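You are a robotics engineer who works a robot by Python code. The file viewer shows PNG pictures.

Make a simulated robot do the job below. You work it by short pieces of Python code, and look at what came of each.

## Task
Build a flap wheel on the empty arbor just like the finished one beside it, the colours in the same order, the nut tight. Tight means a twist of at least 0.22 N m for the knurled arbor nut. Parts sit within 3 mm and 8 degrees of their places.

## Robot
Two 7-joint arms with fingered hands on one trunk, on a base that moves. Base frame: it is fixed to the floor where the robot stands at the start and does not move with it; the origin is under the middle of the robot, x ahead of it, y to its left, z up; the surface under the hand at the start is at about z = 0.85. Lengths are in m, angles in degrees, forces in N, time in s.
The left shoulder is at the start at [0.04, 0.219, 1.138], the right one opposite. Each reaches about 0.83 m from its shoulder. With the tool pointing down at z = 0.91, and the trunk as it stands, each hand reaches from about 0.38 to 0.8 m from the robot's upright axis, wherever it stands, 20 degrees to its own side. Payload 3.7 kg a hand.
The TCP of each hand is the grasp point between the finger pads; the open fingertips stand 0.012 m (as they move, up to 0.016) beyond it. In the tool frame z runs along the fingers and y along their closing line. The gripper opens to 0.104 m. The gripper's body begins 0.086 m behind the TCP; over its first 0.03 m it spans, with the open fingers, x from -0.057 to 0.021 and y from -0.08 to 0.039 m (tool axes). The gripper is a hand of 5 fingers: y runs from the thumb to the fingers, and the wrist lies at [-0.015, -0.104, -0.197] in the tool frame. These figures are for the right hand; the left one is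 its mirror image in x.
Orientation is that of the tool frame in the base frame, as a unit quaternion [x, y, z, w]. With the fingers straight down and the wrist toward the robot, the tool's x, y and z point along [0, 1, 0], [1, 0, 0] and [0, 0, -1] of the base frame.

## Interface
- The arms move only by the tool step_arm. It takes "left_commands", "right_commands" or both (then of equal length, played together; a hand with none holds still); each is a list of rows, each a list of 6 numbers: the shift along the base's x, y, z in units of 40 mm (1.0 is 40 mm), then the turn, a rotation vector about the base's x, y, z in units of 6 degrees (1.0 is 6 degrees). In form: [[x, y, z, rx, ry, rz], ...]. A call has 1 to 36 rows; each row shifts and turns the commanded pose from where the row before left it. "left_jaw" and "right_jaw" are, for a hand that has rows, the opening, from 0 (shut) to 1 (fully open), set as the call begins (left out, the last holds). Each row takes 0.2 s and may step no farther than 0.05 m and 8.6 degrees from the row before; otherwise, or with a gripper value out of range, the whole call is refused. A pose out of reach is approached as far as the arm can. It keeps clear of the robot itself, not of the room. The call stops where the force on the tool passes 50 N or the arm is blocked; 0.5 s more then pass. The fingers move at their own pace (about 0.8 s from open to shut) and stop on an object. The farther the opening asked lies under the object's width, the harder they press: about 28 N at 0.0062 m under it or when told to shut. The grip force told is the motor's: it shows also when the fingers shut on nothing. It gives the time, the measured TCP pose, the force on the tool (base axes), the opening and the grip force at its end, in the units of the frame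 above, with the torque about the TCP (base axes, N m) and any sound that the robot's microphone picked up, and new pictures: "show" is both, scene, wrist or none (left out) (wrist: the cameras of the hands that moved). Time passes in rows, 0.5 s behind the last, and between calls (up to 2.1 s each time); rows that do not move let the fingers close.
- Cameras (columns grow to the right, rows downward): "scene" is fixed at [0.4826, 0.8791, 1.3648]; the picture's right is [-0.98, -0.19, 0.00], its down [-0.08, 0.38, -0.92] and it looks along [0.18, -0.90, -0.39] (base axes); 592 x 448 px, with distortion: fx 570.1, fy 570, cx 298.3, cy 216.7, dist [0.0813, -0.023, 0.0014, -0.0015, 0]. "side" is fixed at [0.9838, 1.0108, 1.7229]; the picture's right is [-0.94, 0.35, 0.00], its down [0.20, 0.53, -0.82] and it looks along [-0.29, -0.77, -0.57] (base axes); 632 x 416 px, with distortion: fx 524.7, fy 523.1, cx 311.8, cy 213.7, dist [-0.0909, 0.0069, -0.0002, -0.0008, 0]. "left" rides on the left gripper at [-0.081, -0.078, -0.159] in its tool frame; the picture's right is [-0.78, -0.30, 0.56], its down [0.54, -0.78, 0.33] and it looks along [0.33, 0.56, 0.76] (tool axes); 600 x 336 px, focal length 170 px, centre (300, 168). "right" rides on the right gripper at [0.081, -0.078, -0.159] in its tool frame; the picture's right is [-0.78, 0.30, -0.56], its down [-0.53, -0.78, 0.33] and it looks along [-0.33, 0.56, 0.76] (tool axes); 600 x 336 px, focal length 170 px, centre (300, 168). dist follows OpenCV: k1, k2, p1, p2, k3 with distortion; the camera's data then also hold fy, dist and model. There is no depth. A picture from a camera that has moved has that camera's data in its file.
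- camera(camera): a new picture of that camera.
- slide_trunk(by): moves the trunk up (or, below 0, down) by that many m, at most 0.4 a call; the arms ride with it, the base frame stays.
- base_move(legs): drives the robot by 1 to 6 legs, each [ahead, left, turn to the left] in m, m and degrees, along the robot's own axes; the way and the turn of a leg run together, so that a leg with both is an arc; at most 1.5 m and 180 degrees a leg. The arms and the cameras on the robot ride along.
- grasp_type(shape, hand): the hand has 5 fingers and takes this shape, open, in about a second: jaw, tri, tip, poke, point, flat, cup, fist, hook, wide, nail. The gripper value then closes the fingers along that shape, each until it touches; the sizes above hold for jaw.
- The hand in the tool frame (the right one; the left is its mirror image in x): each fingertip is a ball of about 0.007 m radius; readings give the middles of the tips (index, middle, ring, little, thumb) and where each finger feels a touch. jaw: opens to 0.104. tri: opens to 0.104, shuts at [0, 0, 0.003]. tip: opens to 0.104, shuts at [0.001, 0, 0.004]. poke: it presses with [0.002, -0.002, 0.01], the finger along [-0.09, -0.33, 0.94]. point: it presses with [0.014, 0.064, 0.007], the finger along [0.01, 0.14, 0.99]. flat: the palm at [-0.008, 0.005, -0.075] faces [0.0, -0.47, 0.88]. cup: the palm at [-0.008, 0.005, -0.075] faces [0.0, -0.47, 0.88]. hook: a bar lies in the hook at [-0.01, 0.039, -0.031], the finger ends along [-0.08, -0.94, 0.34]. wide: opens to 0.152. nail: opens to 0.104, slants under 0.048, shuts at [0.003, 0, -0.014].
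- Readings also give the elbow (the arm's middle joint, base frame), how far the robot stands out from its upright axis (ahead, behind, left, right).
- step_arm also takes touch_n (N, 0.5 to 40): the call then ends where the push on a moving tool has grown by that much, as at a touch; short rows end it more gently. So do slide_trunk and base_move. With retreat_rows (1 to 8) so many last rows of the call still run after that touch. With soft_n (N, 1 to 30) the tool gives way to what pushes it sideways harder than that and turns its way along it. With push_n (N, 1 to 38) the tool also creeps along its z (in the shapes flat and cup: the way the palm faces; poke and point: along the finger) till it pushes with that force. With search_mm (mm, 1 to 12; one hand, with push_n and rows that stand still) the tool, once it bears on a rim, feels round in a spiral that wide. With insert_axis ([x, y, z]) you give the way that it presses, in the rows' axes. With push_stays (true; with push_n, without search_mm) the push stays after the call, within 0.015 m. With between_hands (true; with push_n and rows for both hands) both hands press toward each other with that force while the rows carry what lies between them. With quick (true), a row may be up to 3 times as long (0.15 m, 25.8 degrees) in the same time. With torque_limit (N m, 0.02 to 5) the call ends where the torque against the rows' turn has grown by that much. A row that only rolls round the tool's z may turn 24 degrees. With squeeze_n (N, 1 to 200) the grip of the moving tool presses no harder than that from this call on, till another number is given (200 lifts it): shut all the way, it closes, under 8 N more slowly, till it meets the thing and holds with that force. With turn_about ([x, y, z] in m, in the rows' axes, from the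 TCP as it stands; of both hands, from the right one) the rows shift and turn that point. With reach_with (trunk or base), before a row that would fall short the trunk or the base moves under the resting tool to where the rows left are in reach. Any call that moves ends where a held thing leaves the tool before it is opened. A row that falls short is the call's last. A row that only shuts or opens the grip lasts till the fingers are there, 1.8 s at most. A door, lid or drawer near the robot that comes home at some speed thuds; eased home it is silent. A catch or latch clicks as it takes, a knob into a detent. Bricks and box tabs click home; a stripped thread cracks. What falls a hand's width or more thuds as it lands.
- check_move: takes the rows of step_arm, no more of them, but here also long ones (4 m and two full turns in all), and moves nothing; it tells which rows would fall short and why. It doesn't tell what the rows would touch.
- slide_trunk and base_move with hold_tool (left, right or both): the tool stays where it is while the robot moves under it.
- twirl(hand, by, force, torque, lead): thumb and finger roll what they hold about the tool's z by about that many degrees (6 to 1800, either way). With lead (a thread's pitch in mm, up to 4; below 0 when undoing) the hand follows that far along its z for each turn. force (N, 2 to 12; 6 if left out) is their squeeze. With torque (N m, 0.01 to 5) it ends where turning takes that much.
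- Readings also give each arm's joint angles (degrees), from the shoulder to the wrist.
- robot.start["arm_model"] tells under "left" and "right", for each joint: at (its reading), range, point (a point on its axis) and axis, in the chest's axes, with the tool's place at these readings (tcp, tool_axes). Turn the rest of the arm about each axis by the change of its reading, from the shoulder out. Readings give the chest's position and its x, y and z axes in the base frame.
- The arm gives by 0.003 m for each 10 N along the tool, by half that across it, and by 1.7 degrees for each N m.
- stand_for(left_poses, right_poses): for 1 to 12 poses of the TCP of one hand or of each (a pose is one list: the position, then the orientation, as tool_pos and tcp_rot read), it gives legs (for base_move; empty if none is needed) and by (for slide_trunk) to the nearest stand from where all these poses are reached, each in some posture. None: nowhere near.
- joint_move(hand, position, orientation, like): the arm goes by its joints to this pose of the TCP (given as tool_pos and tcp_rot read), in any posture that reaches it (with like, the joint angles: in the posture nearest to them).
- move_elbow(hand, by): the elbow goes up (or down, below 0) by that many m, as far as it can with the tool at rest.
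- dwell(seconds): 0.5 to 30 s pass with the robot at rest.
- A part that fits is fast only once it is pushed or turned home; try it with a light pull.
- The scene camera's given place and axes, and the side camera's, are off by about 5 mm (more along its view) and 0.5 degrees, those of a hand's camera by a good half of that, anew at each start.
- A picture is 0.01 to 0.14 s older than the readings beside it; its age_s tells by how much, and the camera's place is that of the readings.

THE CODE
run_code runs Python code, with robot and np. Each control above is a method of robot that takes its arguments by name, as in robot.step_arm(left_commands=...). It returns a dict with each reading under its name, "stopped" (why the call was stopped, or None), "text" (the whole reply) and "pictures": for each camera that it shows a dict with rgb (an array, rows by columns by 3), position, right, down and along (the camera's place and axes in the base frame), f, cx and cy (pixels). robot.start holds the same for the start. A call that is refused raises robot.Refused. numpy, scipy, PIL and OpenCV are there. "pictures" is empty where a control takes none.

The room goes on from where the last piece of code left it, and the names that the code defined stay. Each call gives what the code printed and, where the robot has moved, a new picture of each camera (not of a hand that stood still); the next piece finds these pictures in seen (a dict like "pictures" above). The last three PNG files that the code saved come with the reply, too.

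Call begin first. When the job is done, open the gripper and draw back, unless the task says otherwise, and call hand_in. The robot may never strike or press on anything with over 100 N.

Request:
begin()

```text
The code runs in /workdir/runs/start0.
t: 0.0
left_tool_pos: [0.5283, 0.1054, 1.2402]
left_tcp_rot: [0.707, 0.707, 0.0, 0.0]
left_force: [-0.2, -0.6, 0.7]
left_moment: [-0.01, 0.02, -0.01]
left_width: 0.1039
left_finger_force: 0.1
left_shape: jaw
left_fingertips: [[-0.0049, 0.058, 0.0029], [0.0108, 0.0584, 0.0036], [0.0277, 0.0598, -0.0003], [0.0429, 0.057, -0.0195], [-0.0001, -0.0588, 0.0019]]
left_joint angles: [115.4, 24.4, -69.3, 79.4, -103.7, 103.3, -128.6]
left_elbow: [0.3052, 0.3333, 1.2726]
right_tool_pos: [0.3966, -0.24, 1.1937]
right_tcp_rot: [0.707, 0.707, 0.001, -0.001]
right_force: [-0.5, 0.4, 0.3]
right_moment: [0.0, -0.02, -0.03]
right_width: 0.1037
right_finger_force: 0.1
right_shape: jaw
right_fingertips: [[0.0062, 0.0584, 0.0024], [-0.0112, 0.0588, 0.0041], [-0.0277, 0.0593, 0.0003], [-0.0427, 0.0568, -0.0195], [0.0, -0.0596, 0.0016]]
right_joint angles: [-1.8, 134.2, 34.0, 115.8, 116.1, -64.9, 47.1]
right_elbow: [0.0607, -0.4384, 1.3653]
trunk travel left (down, up): [-0.375, 0.096]
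robot x, y, heading: [-0.0008, 0.0021, 0.1]
stands out: [0.604, 0.36, 0.409, 0.519]
chest position: [0.0022, -0.0014, 1.1387]
chest axes: [[1.0, 0.0, -0.0015], [0.0, 1.0, 0.0007], [0.0015, -0.0007, 1.0]]
at 0 s; pictures: scene, right, left, side
```

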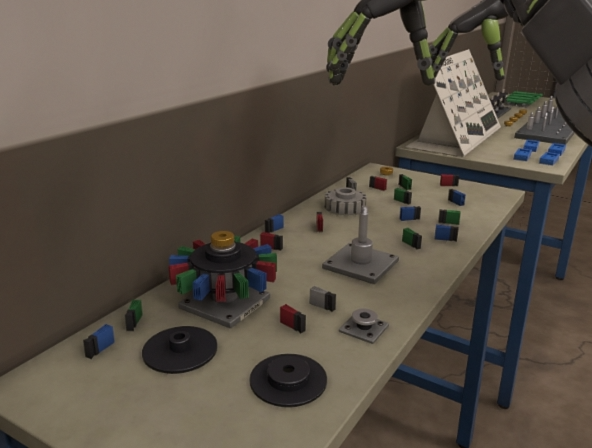

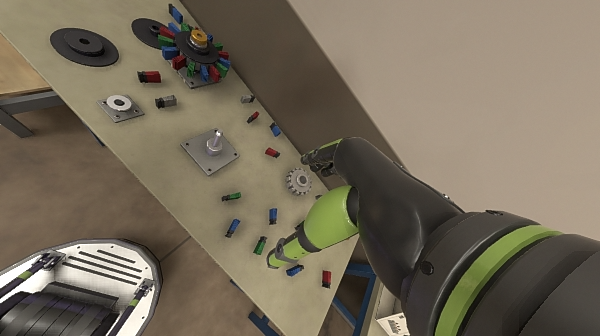

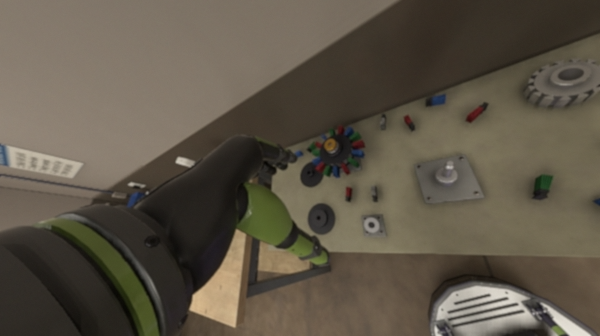

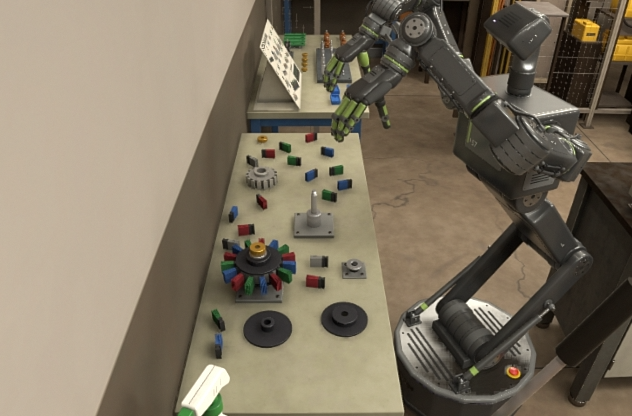

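```python
import numpy as np, cv2
from PIL import Image
S=robot.start
print(S.keys())
for k,p in S['pictures'].items():
    print(k,{a:(b if a!='rgb' else b.shape) for a,b in p.items()})
print(S['arm_model'])
def up(p,box,s,name):
    im=p['rgb'] if isinstance(p,dict) else p
    x0,y0,x1,y1=box
    c=cv2.resize(im[y0:y1,x0:x1],None,fx=s,fy=s,interpolation=cv2.INTER_CUBIC)
    Image.fromarray(c).save(name)
up(S['pictures']['scene'],(60,150,480,420),3.5,'a.png')
up(S['pictures']['side'],(190,120,400,380),5,'b.png')
up(S['pictures']['right'],(40,0,360,300),4,'c.png')
```

```text
dict_keys(['stopped', 'text', 't', 'left_tool_pos', 'left_tcp_rot', 'left_force', 'left_moment', 'left_width', 'left_finger_force', 'left_shape', 'left_fingertips', 'left_joint angles', 'left_elbow', 'right_tool_pos', 'right_tcp_rot', 'right_force', 'right_moment', 'right_width', 'right_finger_force', 'right_shape', 'right_fingertips', 'right_joint angles', 'right_elbow', 'trunk travel left (down, up)', 'robot x, y, heading', 'stands out', 'chest position', 'chest axes', 'pictures', 'arm_model'])
scene {'position': array([0.4826, 0.8791, 1.3648]), 'right': array([-0.9808, -0.1949,  0.    ]), 'down': array([-0.0753,  0.379 , -0.9223]), 'along': array([ 0.1798, -0.9046, -0.3864]), 'f': 570.1, 'cx': 298.3, 'cy': 216.7, 'fy': 570.0, 'dist': array([ 0.0813, -0.023 ,  0.0014, -0.0015,  0.    ]), 'model': 'radial', 'age_s': 0.08, 'rgb': (448, 592, 3)}
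right {'position': array([ 0.318 , -0.1594,  1.3531]), 'right': array([ 0.2956, -0.7764,  0.5567]), 'down': array([-0.7776, -0.534 , -0.3318]), 'along': array([ 0.5549, -0.3348, -0.7616]), 'f': 170.1, 'cx': 300.0, 'cy': 168.0, 'age_s': 0.035, 'rgb': (336, 600, 3)}
left {'position': array([0.4503, 0.0264, 1.3977]), 'right': array([-0.2969, -0.7752, -0.5576]), 'down': array([-0.7768,  0.5357, -0.3311]), 'along': array([ 0.5553,  0.3349, -0.7612]), 'f': 170.1, 'cx': 300.0, 'cy': 168.0, 'age_s': 0.038, 'rgb': (336, 600, 3)}
side {'position': array([0.9838, 1.0108, 1.7229]), 'right': array([-0.9353,  0.3538,  0.    ]), 'down': array([ 0.2011,  0.5317, -0.8227]), 'along': array([-0.2911, -0.7695, -0.5684]), 'f': 524.7, 'cx': 311.8, 'cy': 213.7, 'fy': 523.1, 'dist': array([-0.0909,  0.0069, -0.0002, -0.0008,  0.    ]), 'model': 'radial', 'age_s': 0.07, 'rgb': (416, 632, 3)}
{'left': {'at': [115.4, 24.43, -69.29, 79.39, -103.65, 103.31, -128.57], 'range': [[-66.0, 170.0], [-23.0, 147.0], [-147.0, 147.0], [2.0, 144.0], [-164.0, 164.0], [-115.0, 115.0], [-172.0, 172.0]], 'point': [[0.0383, 0.1514, 0.0005], [0.0383, 0.2199, 0.0005], [0.1166, 0.2593, 0.0377], [0.303, 0.3342, 0.1344], [0.3507, 0.2742, 0.1918], [0.4194, 0.1228, 0.3014], [0.4526, 0.1228, 0.2575]], 'axis': [[0.0, -1.0, 0.0007], [-0.4303, 0.0006, 0.9027], [-0.8219, -0.4139, -0.3914], [0.5345, -0.3226, -0.7812], [-0.345, 0.7605, -0.5501], [0.6236, 0.6237, 0.4712], [-0.6032, 0.0005, 0.7976]], 'slides': [False, False, False, False, False, False, False], 'tcp': [0.5242, 0.1077, 0.1043], 'tool_axes': [[0.0, 1.0, -0.0007], [1.0, 0.0, 0.0018], [0.0018, -0.0007, -1.0]]}, 'right': {'at': [-1.76, 134.17, 34.02, 115.83, 116.08, -64.95, 47.09], 'range': [[-66.0, 170.0], [-23.0, 147.0], [-147.0, 147.0], [2.0, 144.0], [-164.0, 164.0],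 [-115.0, 115.0], [-172.0, 172.0]], 'point': [[0.0383, -0.1498, 0.0007], [0.0383, -0.2183, 0.0008], [0.0403, -0.2866, 0.0671], [0.0616, -0.4379, 0.2294], [0.1394, -0.3852, 0.2485], [0.2882, -0.2532, 0.2555], [0.3214, -0.2532, 0.2117]], 'axis': [[0.0, -1.0, 0.0007], [-0.9996, 0.0, 0.0293], [0.0204, -0.7167, 0.697], [-0.5417, 0.578, 0.6102], [0.7474, 0.6634, 0.0351], [0.5835, -0.6809, 0.4426], [0.6042, -0.0002, -0.7969]], 'slides': [False, False, False, False, False, False, False], 'tcp': [0.3932, -0.2382, 0.0586], 'tool_axes': [[0.0002, 1.0, -0.0001], [1.0, -0.0002, 0.0029], [0.0029, -0.0001, -1.0]]}}
at 0 s; pictures: a.png, b.png, c.png
```

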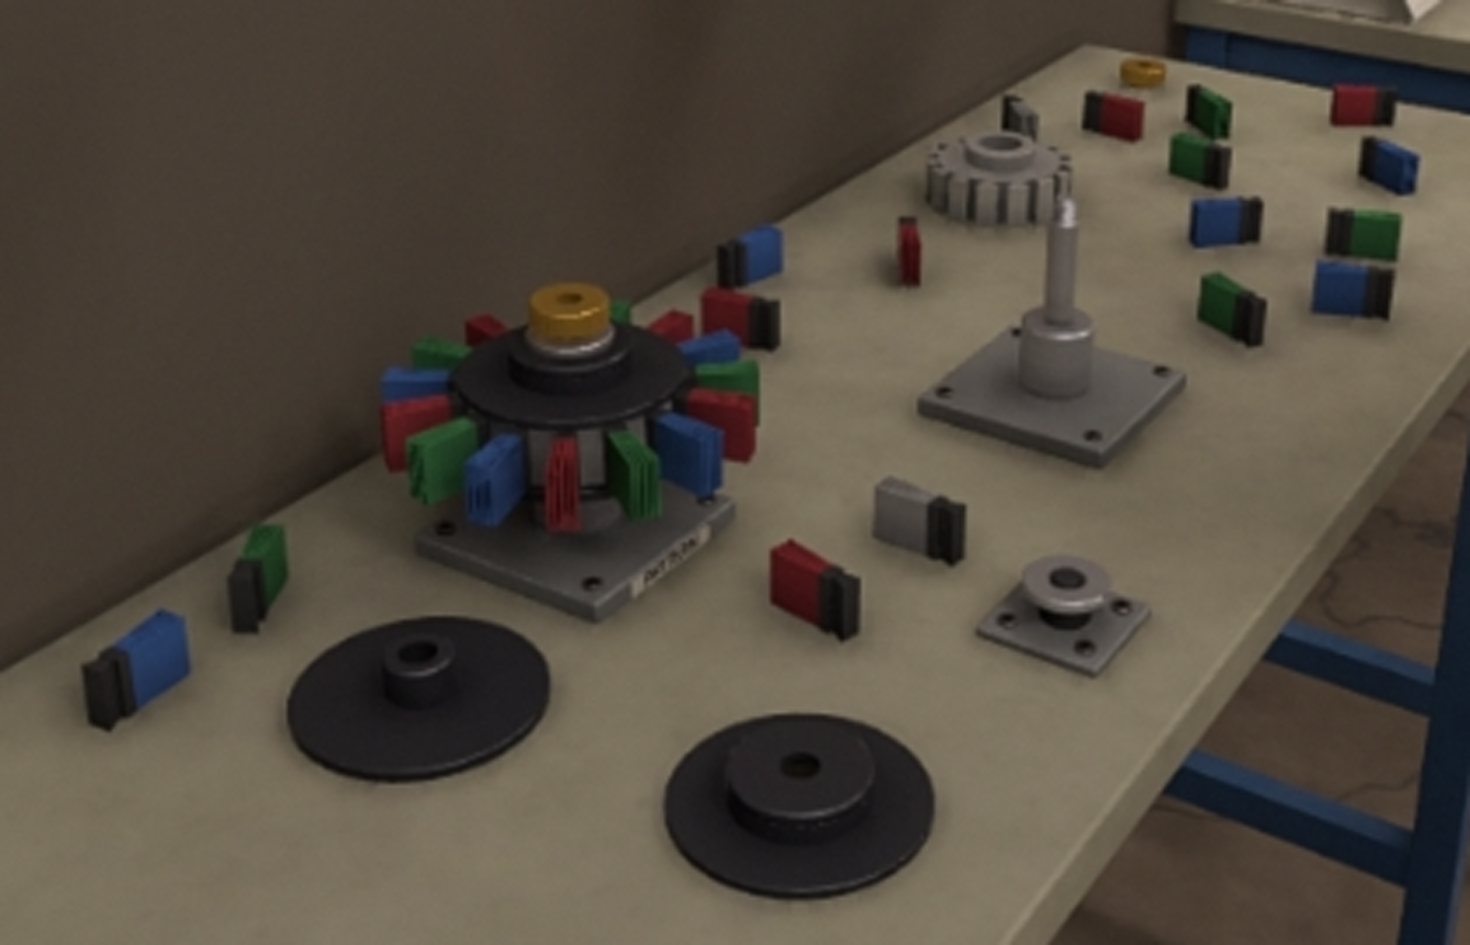

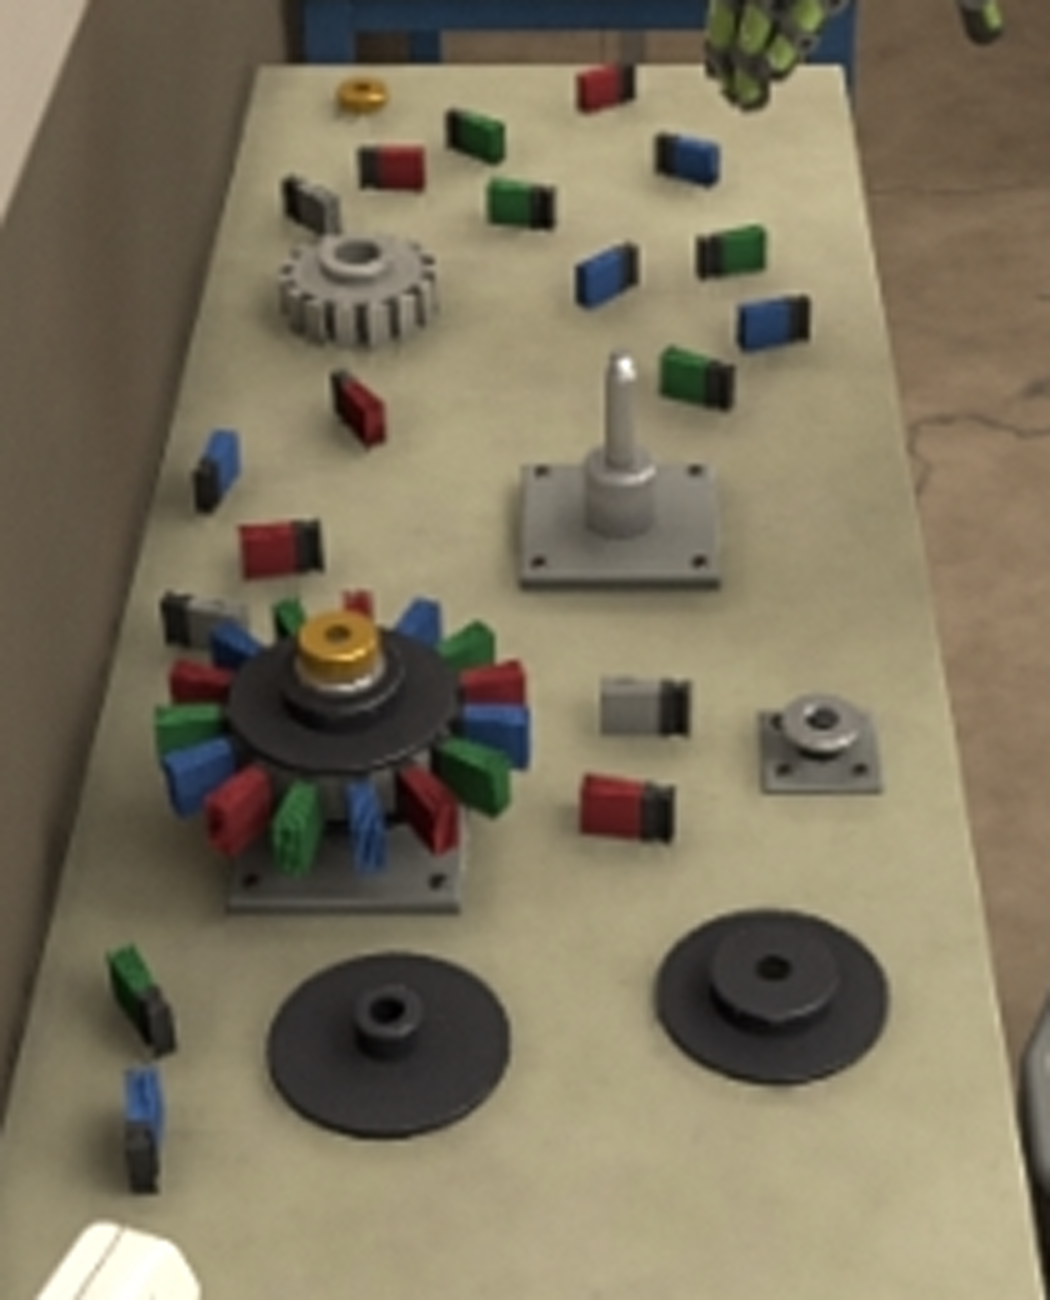

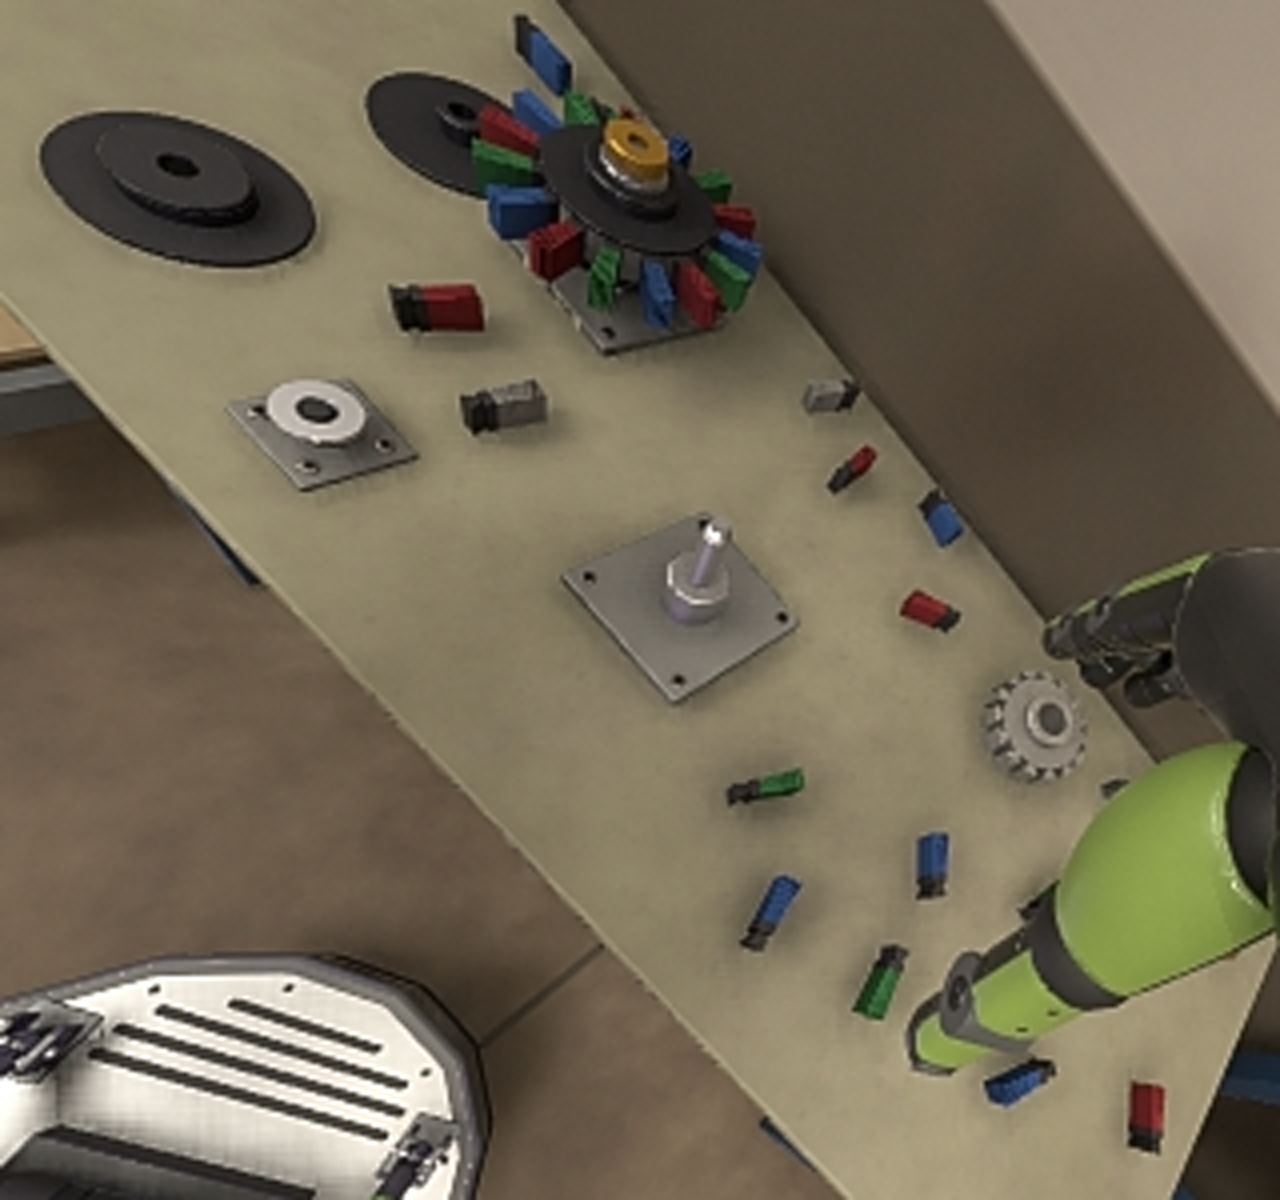

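```python
import time
from scipy.spatial.transform import Rotation as Rot
from scipy.optimize import least_squares
np.set_printoptions(precision=4,suppress=True,linewidth=160)
def camK(p):
    K=np.array([[p['f'],0,p['cx']],[0,p.get('fy',p['f']),p['cy']],[0,0,1.]])
    d=np.array(p.get('dist',np.zeros(5)),float)
    return K,d
def camR(p):
    R=np.array([p['right'],p['down'],p['along']],float)
    u,s,vt=np.linalg.svd(R); return u@vt
def proj(p,X):
    X=np.atleast_2d(np.array(X,float)); K,d=camK(p); R=camR(p)
    Xc=(X-p['position'])@R.T
    x=Xc[:,0]/Xc[:,2]; y=Xc[:,1]/Xc[:,2]; r2=x*x+y*y
    k=1+d[0]*r2+d[1]*r2*r2+d[4]*r2**3
    xd=x*k+2*d[2]*x*y+d[3]*(r2+2*x*x); yd=y*k+d[2]*(r2+2*y*y)+2*d[3]*x*y
    return np.c_[K[0,0]*xd+K[0,2],K[1,1]*yd+K[1,2]]
def ray(p,uv):
    K,d=camK(p); n=cv2.undistortPoints(np.array(uv,float).reshape(-1,1,2),K,d).reshape(-1,2)
    v=np.c_[n,np.ones(len(n))]@camR(p); v/=np.linalg.norm(v,axis=1)[:,None]
    return v
def onz(p,uv,z):
    v=ray(p,uv); t=(z-p['position'][2])/v[:,2]
    r=p['position']+v*t[:,None]
    return r[0] if len(r)==1 else r
def tri(obs):
    A=np.zeros((3,3));b=np.zeros(3)
    for p,uv in obs:
        v=ray(p,uv)[0]; M=np.eye(3)-np.outer(v,v); A+=M;b+=M@p['position']
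    X=np.linalg.solve(A,b)
    return X,[np.round(proj(p,X)[0]-uv,1) for p,uv in obs]
P0=S['pictures']
sc=lambda x,y:(60+(x+.5)/3.5-.5,150+(y+.5)/3.5-.5)
sd=lambda x,y:(190+(x+.5)/5-.5,120+(y+.5)/5-.5)
rt=lambda x,y:(40+(x+.5)/4-.5,(y+.5)/4-.5)
pts={'arbor tip':((1066,200),(622,357),(714,530)),
'pat nut':((569,298),(339,634),(636,141)),
'washer':((1066,578),(822,719),(317,409)),
'flangeB':((800,764),(773,967),(176,165)),
'flangeA':((418,652),(387,1009),(458,113)),
'hub':((1000,144),(356,252),(1050,718)),
'ah1':((1093,435),(699,561),(588,576)),
'ah2':((1161,371),(695,470),(678,680)),
'ah3':((944,391),(538,561),(704,523)),
'ah4':((1017,331),(541,470),(782,617)),
}
for k,(a,b,c) in pts.items():
    print(k,*tri([(P0['scene'],sc(*a)),(P0['side'],sd(*b)),(P0['right'],rt(*c))]))
print('nut',tri([(P0['scene'],sc(1143,66)),(P0['side'],sd(362,91))]))
print('corners',tri([(P0['scene'],sc(1085,45)),(P0['side'],sd(258,66))]), onz(P0['side'],sd(840,66),.85),onz(P0['side'],sd(1045,1290),.85),onz(P0['side'],sd(0,1140),.85))
```

```text
arbor tip [ 0.5527 -0.1013  0.9731] [array([0.5, 1.5]), array([1.4, 0. ]), array([ 2.3, -1.3])]
pat nut [0.7645 0.0848 0.9806] [array([0.3, 1.9]), array([ 0.8, -0.3]), array([ 1.1, -0.8])]
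washer [0.5298 0.1107 0.8791] [array([0.5, 0.3]), array([0.4, 0.1]), array([ 1. , -0.3])]
flangeB [0.6192 0.254  0.873 ] [array([1.1, 0.6]), array([0.3, 0.1]), array([ 1. , -0.4])]
flangeA [0.7885 0.2213 0.8775] [array([1.4, 2.2]), array([ 0.7, -0.1]), array([ 1.4, -1. ])]
hub [ 0.6217 -0.3867  0.8974] [array([-0.5,  1. ]), array([1.5, 0.4]), array([ 1.5, -0.7])]
ah1 [ 0.5301 -0.045   0.8686] [array([-0.1,  0. ]), array([1. , 0.3]), array([ 1.2, -0.4])]
ah2 [ 0.4988 -0.1269  0.8683] [array([0.1, 0.1]), array([1. , 0.3]), array([ 1.2, -0.6])]
ah3 [ 0.6125 -0.0761  0.8691] [array([0. , 0.5]), array([0.9, 0.2]), array([ 1. , -0.4])]
ah4 [ 0.5815 -0.1582  0.8689] [array([0.4, 0.7]), array([1. , 0.2]), array([ 1.2, -0.7])]
nut (array([ 0.5403, -0.6727,  0.8673]), [array([-0.5,  0.7]), array([ 0.3, -0.6])])
corners (array([ 0.594 , -0.7736,  0.851 ]), [array([-0.4,  0.6]), array([ 0.2, -0.6])]) [ 0.1834 -0.6149  0.85  ] [0.5796 0.4408 0.85  ] [0.9626 0.2118 0.85  ]
at 0 s; pictures: none, as the robot has not moved
```

```python
import pickle, os
ST={'r':dict(S)}
LOG=[]
def upd(r):
    ST['r']={**ST['r'],**{k:v for k,v in r.items() if k!='pictures'}}
    return r
def pose(h):
    r=ST['r']; return np.array(r[h+'_tool_pos'],float),Rot.from_quat(r[h+'_tcp_rot']).as_matrix()
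R0=np.array([[0,1,0],[1,0,0],[0,0,-1.]]).T
def Rz(d): return Rot.from_euler('z',d,degrees=True).as_matrix()
def Rdown(yaw): return Rz(yaw)@R0   # yaw = heading of the tool's y (thumb -> fingers)
def yaw_of(R): return np.degrees(np.arctan2(R[1,1],R[0,1]))
def rows_to(p0,Ra,p1,Rb,step=0.03,ang=7,n=None):
    d=np.array(p1)-p0; rv=Rot.from_matrix(Rb@Ra.T).as_rotvec(degrees=True)
    if n is None: n=max(1,int(np.ceil(np.linalg.norm(d)/step)),int(np.ceil(np.linalg.norm(rv)/ang)))
    return [list(map(float,np.r_[d/n/0.04,rv/n/6]))]*n
def brief(r,h):
    p,R=pose(h)
    print(h,'t',r.get('t'),'pos',p,'yaw %.1f'%yaw_of(R),'z',R[:,2],'F',r.get(h+'_force'),'M',r.get(h+'_moment'),'w',r.get(h+'_width'),'gf',r.get(h+'_finger_force'),'stop',r.get('stopped'))
for h in ['right','left']:
    p,R=pose(h)
    for yaw in range(-180,180,30):
        q=Rot.from_matrix(Rdown(yaw)).as_quat()
        r=robot.stand_for(**{h+'_poses':[[0.555,-0.1,0.94,*map(float,q)]]})
        print(h,yaw,{k:v for k,v in r.items() if k in('legs','by')}, r['text'][:150].replace('\n',' | '))
p,R=pose('right')
r=robot.check_move(right_commands=rows_to(p,R,[0.555,-0.1,0.95],Rdown(0),n=1)); print(r['text'])
```

```text
right -180 {'legs': [[0.15, 0.0, 0.0]], 'by': 0.0} legs: [[0.15, 0.0, 0.0]] | by: 0.0
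right -150 {'legs': [[0.15, 0.0, 0.0]], 'by': 0.0} legs: [[0.15, 0.0, 0.0]] | by: 0.0
right -120 {'legs': [[0.15, 0.0, 0.0]], 'by': 0.0} legs: [[0.15, 0.0, 0.0]] | by: 0.0
right -90 {'legs': [[0.075, 0.0, 0.0]], 'by': 0.0} legs: [[0.075, 0.0, 0.0]] | by: 0.0
right -60 {'legs': [], 'by': 0.0} legs: [] | by: 0.0
right -30 {'legs': [], 'by': 0.0} legs: [] | by: 0.0
right 0 {'legs': [], 'by': 0.0} legs: [] | by: 0.0
right 30 {'legs': [], 'by': 0.0} legs: [] | by: 0.0
right 60 {'legs': [], 'by': 0.0} legs: [] | by: 0.0
right 90 {'legs': [[0.075, 0.0, 0.0]], 'by': 0.0} legs: [[0.075, 0.0, 0.0]] | by: 0.0
right 120 {'legs': [[0.15, 0.0, 0.0]], 'by': 0.0} legs: [[0.15, 0.0, 0.0]] | by: 0.0
right 150 {'legs': [[0.15, 0.0, 0.0]], 'by': 0.0} legs: [[0.15, 0.0, 0.0]] | by: 0.0
left -180 {'legs': [[0.225, -0.075, 0.0]], 'by': 0.0} legs: [[0.225, -0.075, 0.0]] | by: 0.0
left -150 {'legs': [[0.15, -0.15, 0.0]], 'by': 0.0} legs: [[0.15, -0.15, 0.0]] | by: 0.0
left -120 {'legs': [[0.15, 0.0, 0.0]], 'by': 0.0} legs: [[0.15, 0.0, 0.0]] | by: 0.0
left -90 {'legs': [[0.075, -0.075, 0.0]], 'by': 0.0} legs: [[0.075, -0.075, 0.0]] | by: 0.0
left -60 {'legs': [[0.075, 0.0, 0.0]], 'by': 0.0} legs: [[0.075, 0.0, 0.0]] | by: 0.0
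left -30 {'legs': [[0.075, 0.0, 0.0]], 'by': 0.0} legs: [[0.075, 0.0, 0.0]] | by: 0.0
left 0 {'legs': [[0.0, -0.075, 0.0]], 'by': 0.0} legs: [[0.0, -0.075, 0.0]] | by: 0.0
left 30 {'legs': [[0.075, -0.075, 0.0]], 'by': 0.0} legs: [[0.075, -0.075, 0.0]] | by: 0.0
left 60 {'legs': [[0.075, -0.15, 0.0]], 'by': 0.0} legs: [[0.075, -0.15, 0.0]] | by: 0.0
left 90 {'legs': [[0.15, -0.15, 0.0]], 'by': 0.0} legs: [[0.15, -0.15, 0.0]] | by: 0.0
left 120 {'legs': [[0.15, -0.15, 0.0]], 'by': 0.0} legs: [[0.15, -0.15, 0.0]] | by: 0.0
left 150 {'legs': [[0.225, -0.075, 0.0]], 'by': 0.0} legs: [[0.225, -0.075, 0.0]] | by: 0.0
right hand would fall short: row 1 (row 1: joint 1, 2 at its end (1 is at the shoulder); short by 0.032 m and 0.0 degrees; another posture of the arm reaches the last pose; with reach_with the robot looks for a place from which the rows are in reach)
right fingertips at the last pose, as now bent (base frame): [[0.612, -0.093, 0.948], [0.613, -0.11, 0.947], [0.613, -0.127, 0.951], [0.611, -0.142, 0.97], [0.495, -0.099, 0.949]]
at 0 s; pictures: scene, side
```

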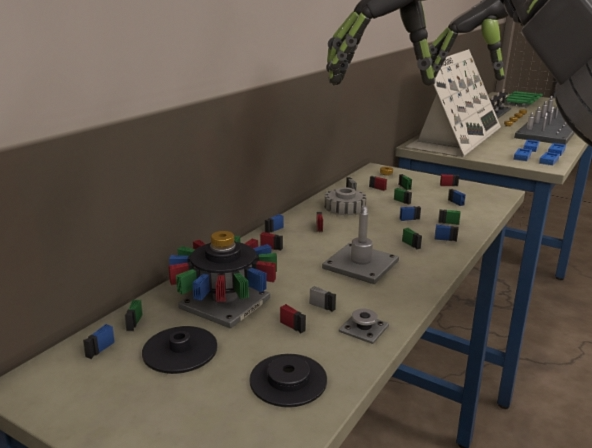

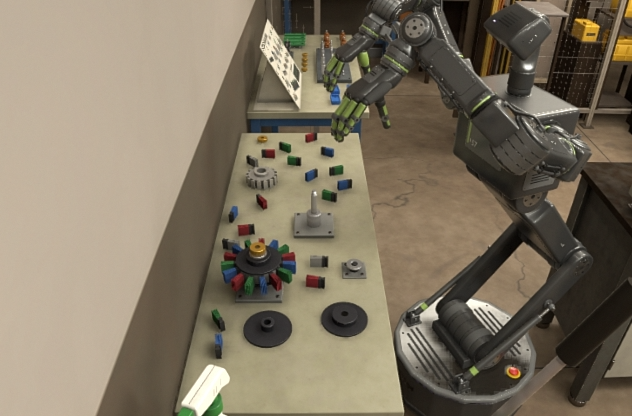

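```python
AM=S['arm_model']
def rod(a,t):
    K=np.array([[0,-a[2],a[1]],[a[2],0,-a[0]],[-a[1],a[0],0]])
    return np.eye(3)+np.sin(t)*K+(1-np.cos(t))*K@K
ARM={}
for h in AM:
    m=AM[h]; ax=np.array(m['axis']); ax/=np.linalg.norm(ax,axis=1)[:,None]
    Rt=np.array(m['tool_axes']).T; u_,s_,vt_=np.linalg.svd(Rt)
    ARM[h]=dict(at=np.array(m['at']),rng=np.array(m['range']),pt=np.array(m['point']),ax=ax,tcp=np.array(m['tcp']),Rt=u_@vt_)
def fk(h,q,full=False):
    m=ARM[h]; R=np.eye(3); t=np.zeros(3); pts=[];axs=[]
    for i in range(7):
        pts.append(R@m['pt'][i]+t); axs.append(R@m['ax'][i])
        Ri=rod(m['ax'][i],np.radians(q[i]-m['at'][i])); ti=m['pt'][i]-Ri@m['pt'][i]
        t=R@ti+t; R=R@Ri
    if full: return R@m['tcp']+t,R@m['Rt'],np.array(pts),np.array(axs)
    return R@m['tcp']+t,R@m['Rt']
def rv_(R):
    return Rot.from_matrix(R).as_rotvec()
def ik(h,p,R,q0,it=60,mid=0.15,marg=3):
    m=ARM[h]; q=np.array(q0,float); lo=m['rng'][:,0]+marg; hi=m['rng'][:,1]-marg; c=(lo+hi)/2; w=(hi-lo)/2
    for k in range(it):
        pp,RR,pts,axs=fk(h,q,True)
        e=np.r_[p-pp,0.3*rv_(R@RR.T)]
        J=np.r_[np.cross(axs,pp-pts).T,0.3*axs.T]
        Jp=J.T@np.linalg.inv(J@J.T+1e-4*np.eye(6))
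        x=(q-c)/w
        g=-mid*x**5*(1 if k<it-10 else 0)
        dq=Jp@e+(np.eye(7)-Jp@J)@g
        s=np.abs(dq).max()
        if s>0.4: dq*=0.4/s
        q=np.clip(q+np.degrees(dq),lo,hi)
    pp,RR=fk(h,q); err=np.linalg.norm(np.r_[p-pp,0.3*rv_(R@RR.T)])
    return q,err,np.min(np.minimum(q-m['rng'][:,0],m['rng'][:,1]-q))
def chest():
    r=ST['r']; return np.array(r['chest position']),np.array(r['chest axes']).T
def tochest(p,R,ch=None):
    c,A=ch or chest(); return A.T@(np.array(p)-c),A.T@R
rng=np.random.default_rng(0)
def iks(h,p,R,n=12,ch=None):
    pc,Rc=tochest(p,R,ch); out=[]
    m=ARM[h]
    for k in range(n):
        q0=m['rng'][:,0]+(m['rng'][:,1]-m['rng'][:,0])*rng.uniform(.1,.9,7)
        q,e,mg=ik(h,pc,Rc,q0)
        if e<1e-3: out.append((mg,q))
    out.sort(key=lambda a:-a[0]); return out
t0=time.time()
for cz in [1.138,1.23]:
  for tp in [(0.5,-0.2,0.92),(0.42,-0.22,0.92)]:
    print(cz,tp)
    for yaw in range(-180,180,30):
        o=iks('right',tp,Rdown(yaw),10,(np.array([0,0,cz]),np.eye(3)))
        print(' ',yaw,len(o),[(int(m),np.round(q).astype(int).tolist()) for m,q in o[:1]+o[-1:]])
print(time.time()-t0)
```

```text
1.138 (0.5, -0.2, 0.92)
  -180 1 [(4, [98, 19, -115, 51, -52, 110, 30]), (4, [98, 19, -115, 51, -52, 110, 30])]
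  -150 1 [(4, [102, 16, -120, 59, -61, 110, 6]), (4, [102, 16, -120, 59, -61, 110, 6])]
  -120 1 [(9, [106, 17, -122, 73, -74, 106, -12]), (9, [106, 17, -122, 73, -74, 106, -12])]
  -90 2 [(13, [107, 22, -119, 89, 89, -101, 151]), (13, [106, 23, -118, 89, 89, -102, 151])]
  -60 4 [(21, [107, 31, -117, 103, -107, 94, -48]), (15, [102, 33, -109, 103, 68, -99, 130])]
  -30 4 [(30, [101, 43, -108, 113, -123, 85, -75]), (3, [32, -10, -4, 113, -30, -112, 17])]
  0 8 [(28, [88, 54, -92, 116, -127, 71, -111]), (8, [-54, 139, 39, 116, 60, -46, 88])]
  30 8 [(33, [54, 52, -48, 110, 63, -73, 18]), (3, [34, 15, -3, 110, -146, 106, 169])]
  60 7 [(41, [57, 50, -48, 98, 85, -73, -23]), (4, [-61, 131, 45, 98, 131, -33, -39])]
  90 9 [(44, [85, 50, -86, 83, -61, 71, 117]), (3, [114, -19, 134, 83, 84, 90, 37])]
  120 3 [(21, [82, 38, -79, 67, -61, 94, 90]), (5, [108, -18, 132, 67, 72, 101, 23])]
  150 4 [(11, [93, 28, -102, 55, -51, 104, 58]), (4, [104, -19, 130, 55, 60, 108, 4])]
1.138 (0.42, -0.22, 0.92)
  -180 4 [(11, [102, 35, -113, 82, -53, 103, 43]), (6, [94, 37, -101, 82, 121, -108, -133])]
  -150 2 [(10, [107, 29, -120, 87, -60, 105, 21]), (10, [107, 29, -120, 87, -61, 105, 21])]
  -120 1 [(12, [111, 27, -123, 98, -72, 103, 1]), (12, [111, 27, -123, 98, -72, 103, 1])]
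  -90 5 [(15, [113, 30, -123, 110, -88, 99, -17]), (8, [112, 30, -122, 110, 91, -101, 163])]
  -60 1 [(12, [105, 41, -112, 123, 70, -103, 140]), (12, [105, 41, -112, 123, 70, -103, 140])]
  -30 4 [(12, [100, 53, -106, 132, -126, 93, -69]), (12, [81, 54, -85, 132, 49, -102, 103])]
  0 5 [(10, [82, 66, -86, 133, -130, 77, -108]), (10, [49, 59, -47, 133, 46, -90, 60])]
  30 5 [(16, [34, 58, -28, 127, 62, -79, 19]), (7, [-34, 139, 10, 127, 50, -13, 74])]
  60 8 [(27, [49, 65, -45, 116, 89, -68, -18]), (3, [128, -20, 142, 116, 94, 74, 36])]
  90 8 [(40, [78, 63, -78, 103, -65, 69, 124]), (4, [123, -19, 139, 103, 78, 85, 23])]
  120 7 [(26, [79, 54, -79, 91, -59, 88, 97]), (3, [119, -20, 138, 91, 64, 93, 9])]
  150 4 [(19, [95, 44, -102, 84, -51, 96, 68]), (15, [89, 45, -93, 84, -55, 100, 71])]
1.23 (0.5, -0.2, 0.92)
  -180 4 [(9, [86, 17, -110, 45, -61, 106, 27]), (4, [81, 18, -97, 45, 108, -110, -151])]
  -150 1 [(9, [89, 15, -115, 54, -71, 106, 6]), (9, [89, 15, -115, 54, -71, 106, 6])]
  -120 3 [(13, [93, 16, -119, 69, -83, 101, -10]), (13, [92, 16, -118, 69, -84, 102, -10])]
  -90 1 [(13, [90, 23, -111, 85, 75, -102, 153]), (13, [90, 23, -111, 85, 75, -102, 153])]
  -60 5 [(24, [94, 30, -116, 100, -119, 91, -44]), (5, [68, 33, -82, 100, 40, -109, 120])]
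  -30 7 [(28, [88, 41, -110, 109, -136, 81, -71]), (10, [25, 14, -23, 109, -7, -104, 47])]
  0 3 [(32, [59, 51, -74, 112, 37, -71, 64]), (21, [20, 8, -7, 112, 6, -94, 10])]
  30 5 [(37, [67, 57, -83, 106, 59, -48, 27]), (7, [23, 16, -4, 106, -148, 92, 164])]
  60 3 [(26, [33, 34, -22, 94, -114, 82, 145]), (19, [56, 52, -63, 94, -94, 57, 152])]
  90 6 [(43, [63, 46, -68, 79, 105, -71, -67]), (3, [100, -19, 131, 79, 93, 86, 33])]
  120 6 [(33, [80, 37, -95, 62, -55, 82, 79]), (5, [95, -17, 127, 62, 80, 97, 20])]
  150 3 [(16, [82, 25, -100, 49, -57, 98, 52]), (5, [91, -18, 124, 49, 68, 103, 4])]
1.23 (0.42, -0.22, 0.92)
  -180 7 [(18, [89, 34, -111, 78, -61, 97, 40]), (10, [80, 36, -95, 78, 110, -105, -136])]
  -150 3 [(14, [93, 29, -116, 83, -71, 100, 21]), (10, [88, 31, -109, 83, 105, -105, -158])]
  -120 3 [(15, [96, 27, -120, 94, -83, 99, 4]), (15, [96, 27, -120, 94, -83, 99, 4])]
  -90 4 [(17, [98, 29, -122, 107, -100, 97, -13]), (17, [97, 29, -122, 107, -100, 97, -13])]
  -60 6 [(20, [96, 37, -121, 119, -121, 95, -33]), (7, [12, -14, -7, 119, -49, -108, 42])]
  -30 9 [(16, [76, 52, -99, 127, -144, 92, -70]), (6, [9, -1, -8, 127, 158, 104, -154])]
  0 7 [(15, [71, 63, -94, 129, -147, 68, -102]), (3, [-62, 135, 28, 129, 29, -50, 113])]
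  30 9 [(20, [73, 70, -95, 123, 52, -44, 37]), (8, [-58, 130, 22, 123, 27, -22, 83])]
  60 9 [(31, [19, 44, -15, 112, 70, -80, -29]), (3, [-62, 125, 30, 112, 120, -16, -37])]
  90 5 [(39, [43, 55, -47, 99, 97, -75, -59]), (3, [107, -20, 135, 99, -90, -85, -163])]
  120 7 [(36, [73, 52, -87, 87, -62, 78, 89]), (3, [105, -20, 136, 87, 73, 88, 4])]
  150 6 [(22, [80, 43, -95, 80, -61, 92, 65]), (17, [73, 43, -84, 80, 113, -97, -113])]
15.143397092819214
at 0 s; pictures: none, as the robot has not moved
```

```python
TH=-20.7
U=np.array([np.cos(np.radians(TH)),np.sin(np.radians(TH)),0]);V=np.array([-U[1],U[0],0])
def tuv(X): X=np.array(X); return np.array([X@U,X@V,X[2]])
def txy(u,v,z=0.85): return u*U+v*V+np.array([0,0,z])
for px in [(578,166),(600,230),(630,290)]:
    for z in [0.75,0.9]: print(px,z,tuv(onz(P0['side'],px,z)))
for px in [(395,340),(537,350),(465,298),(470,405)]: print('base',tuv(onz(P0['side'],px,0.25)))
for px in [(500,408),(545,385),(560,400)]: print('floor',tuv(onz(P0['side'],px,0.0)))
for px in [(330,252),(247,235),(237,326)]: print('L',tuv(onz(P0['left'],px,0.85)))
print(tuv(onz(P0['side'],(205,385),1.05)))
up(P0['side'],(316,0,632,416),3,'a.png')
up(P0['left'],(150,60,600,336),3,'b.png')
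```

```text
(578, 166) 0.75 [-0.4689 -0.4402  0.75  ]
(578, 166) 0.9 [-0.3098 -0.1729  0.9   ]
(600, 230) 0.75 [-0.3634 -0.022   0.75  ]
(600, 230) 0.9 [-0.2206  0.1808  0.9   ]
(630, 290) 0.75 [-0.3227  0.2601  0.75  ]
(630, 290) 0.9 [-0.1861  0.4194  0.9   ]
base [ 0.2561 -0.0179  0.25  ]
base [-0.26  0.04  0.25]
base [-0.0566 -0.2373  0.25  ]
base [0.0441 0.2674 0.25  ]
floor [-0.1569  0.11    0.    ]
floor [-0.3706  0.009   0.    ]
floor [-0.4059  0.0821  0.    ]
L [0.3841 0.4382 0.85  ]
L [0.4435 0.838  0.85  ]
L [0.1271 0.8365 0.85  ]
[0.7277 0.7863 1.05  ]
at 0 s; pictures: a.png, b.png
```

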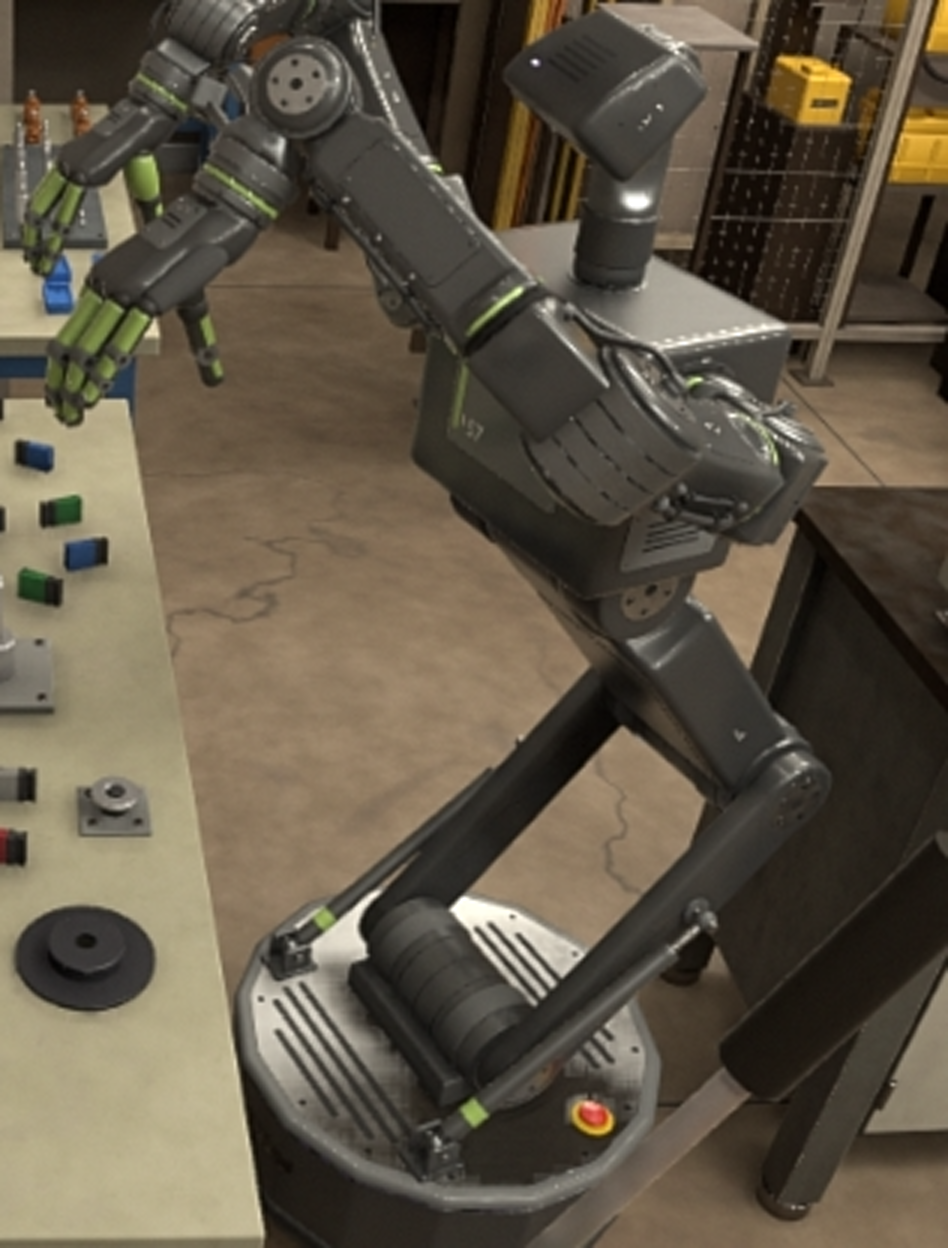

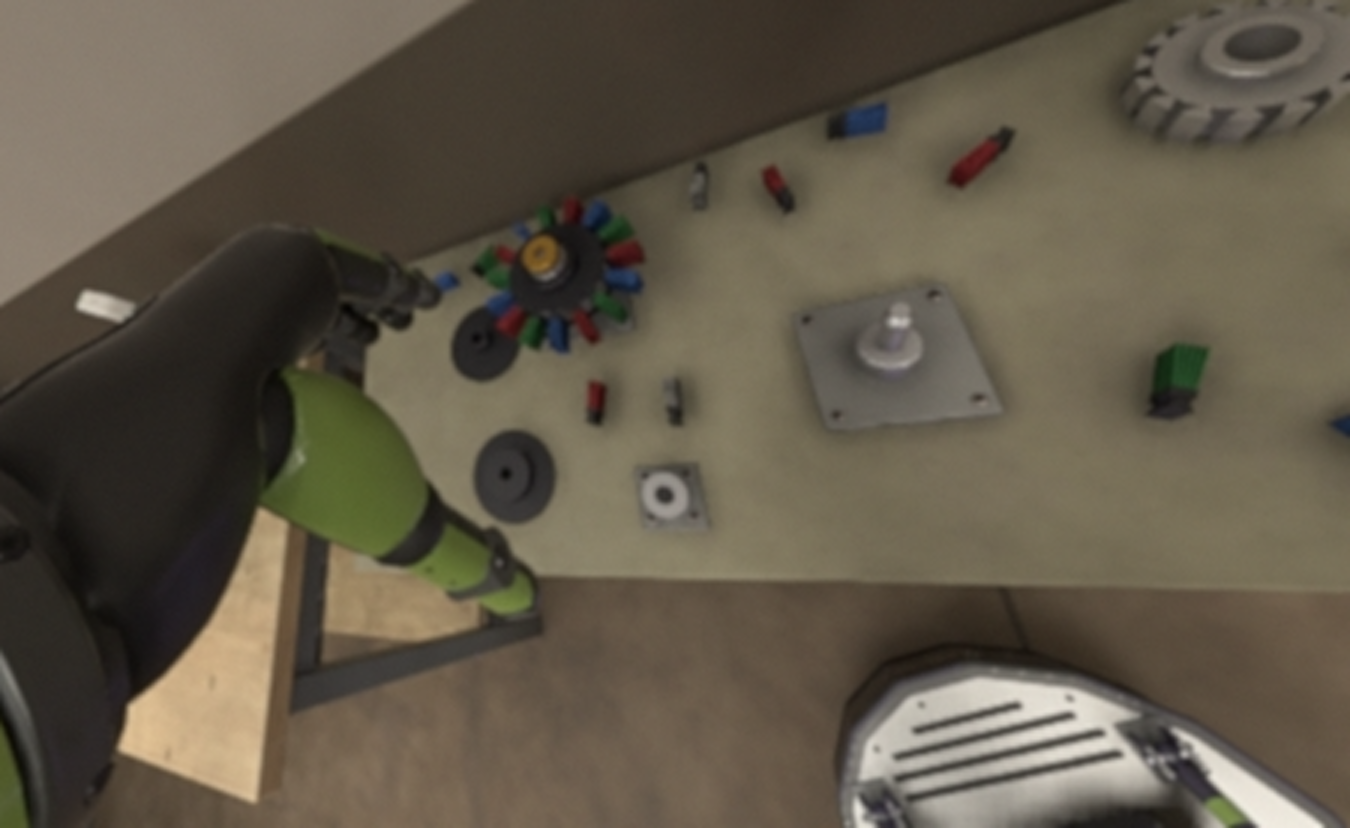

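```python
for px in [(104,146),(85,122),(232,283),(243,291)]:
    print(px,tuv(onz(P0['right'],px,0.0)))
r=upd(robot.base_move(legs=[[0.084,-0.032,0],[0,0,TH]]))
print(r['text'])
```

```text
(104, 146) [0.4257 0.6592 0.    ]
(85, 122) [0.4391 0.8273 0.    ]
(232, 283) [ 0.4131 -0.4757  0.    ]
(243, 291) [ 0.4259 -0.5705  0.    ]
t: 2.6
left_tool_pos: [0.6172, -0.1194, 1.24]
left_tcp_rot: [0.822, 0.57, 0.001, -0.002]
left_force: [0.5, -0.3, -0.3]
left_moment: [-0.02, -0.01, -0.02]
left_width: 0.1036
left_finger_force: 0.1
left_shape: jaw
left_fingertips: [[-0.0049, 0.058, 0.0029], [0.0108, 0.0584, 0.0036], [0.0277, 0.0598, -0.0003], [0.0429, 0.057, -0.0195], [-0.0001, -0.0588, 0.0019]]
left_joint angles: [115.4, 24.4, -69.3, 79.3, -103.6, 103.4, -128.6]
left_elbow: [0.4885, 0.1714, 1.2704]
right_tool_pos: [0.3713, -0.3972, 1.1934]
right_tcp_rot: [0.822, 0.57, 0.001, -0.001]
right_force: [-1.7, -0.8, 0.0]
right_moment: [-0.01, 0.02, 0.01]
right_width: 0.1039
right_finger_force: 0.0
right_shape: jaw
right_fingertips: [[0.0062, 0.0584, 0.0024], [-0.0112, 0.0588, 0.0041], [-0.0277, 0.0593, 0.0003], [-0.0427, 0.0568, -0.0195], [0.0, -0.0596, 0.0016]]
right_joint angles: [-1.7, 134.1, 34.0, 115.8, 116.1, -65.0, 47.1]
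right_elbow: [-0.0081, -0.4632, 1.3673]
trunk travel left (down, up): [-0.375, 0.096]
robot x, y, heading: [0.0856, -0.0334, -20.4]
stands out: [0.603, 0.36, 0.409, 0.519]
chest position: [0.0866, -0.0335, 1.1378]
chest axes: [[0.936, -0.352, -0.0011], [0.352, 0.936, 0.0008], [0.0007, -0.0011, 1.0]]
at 3 s; pictures: scene, right, left, side
```

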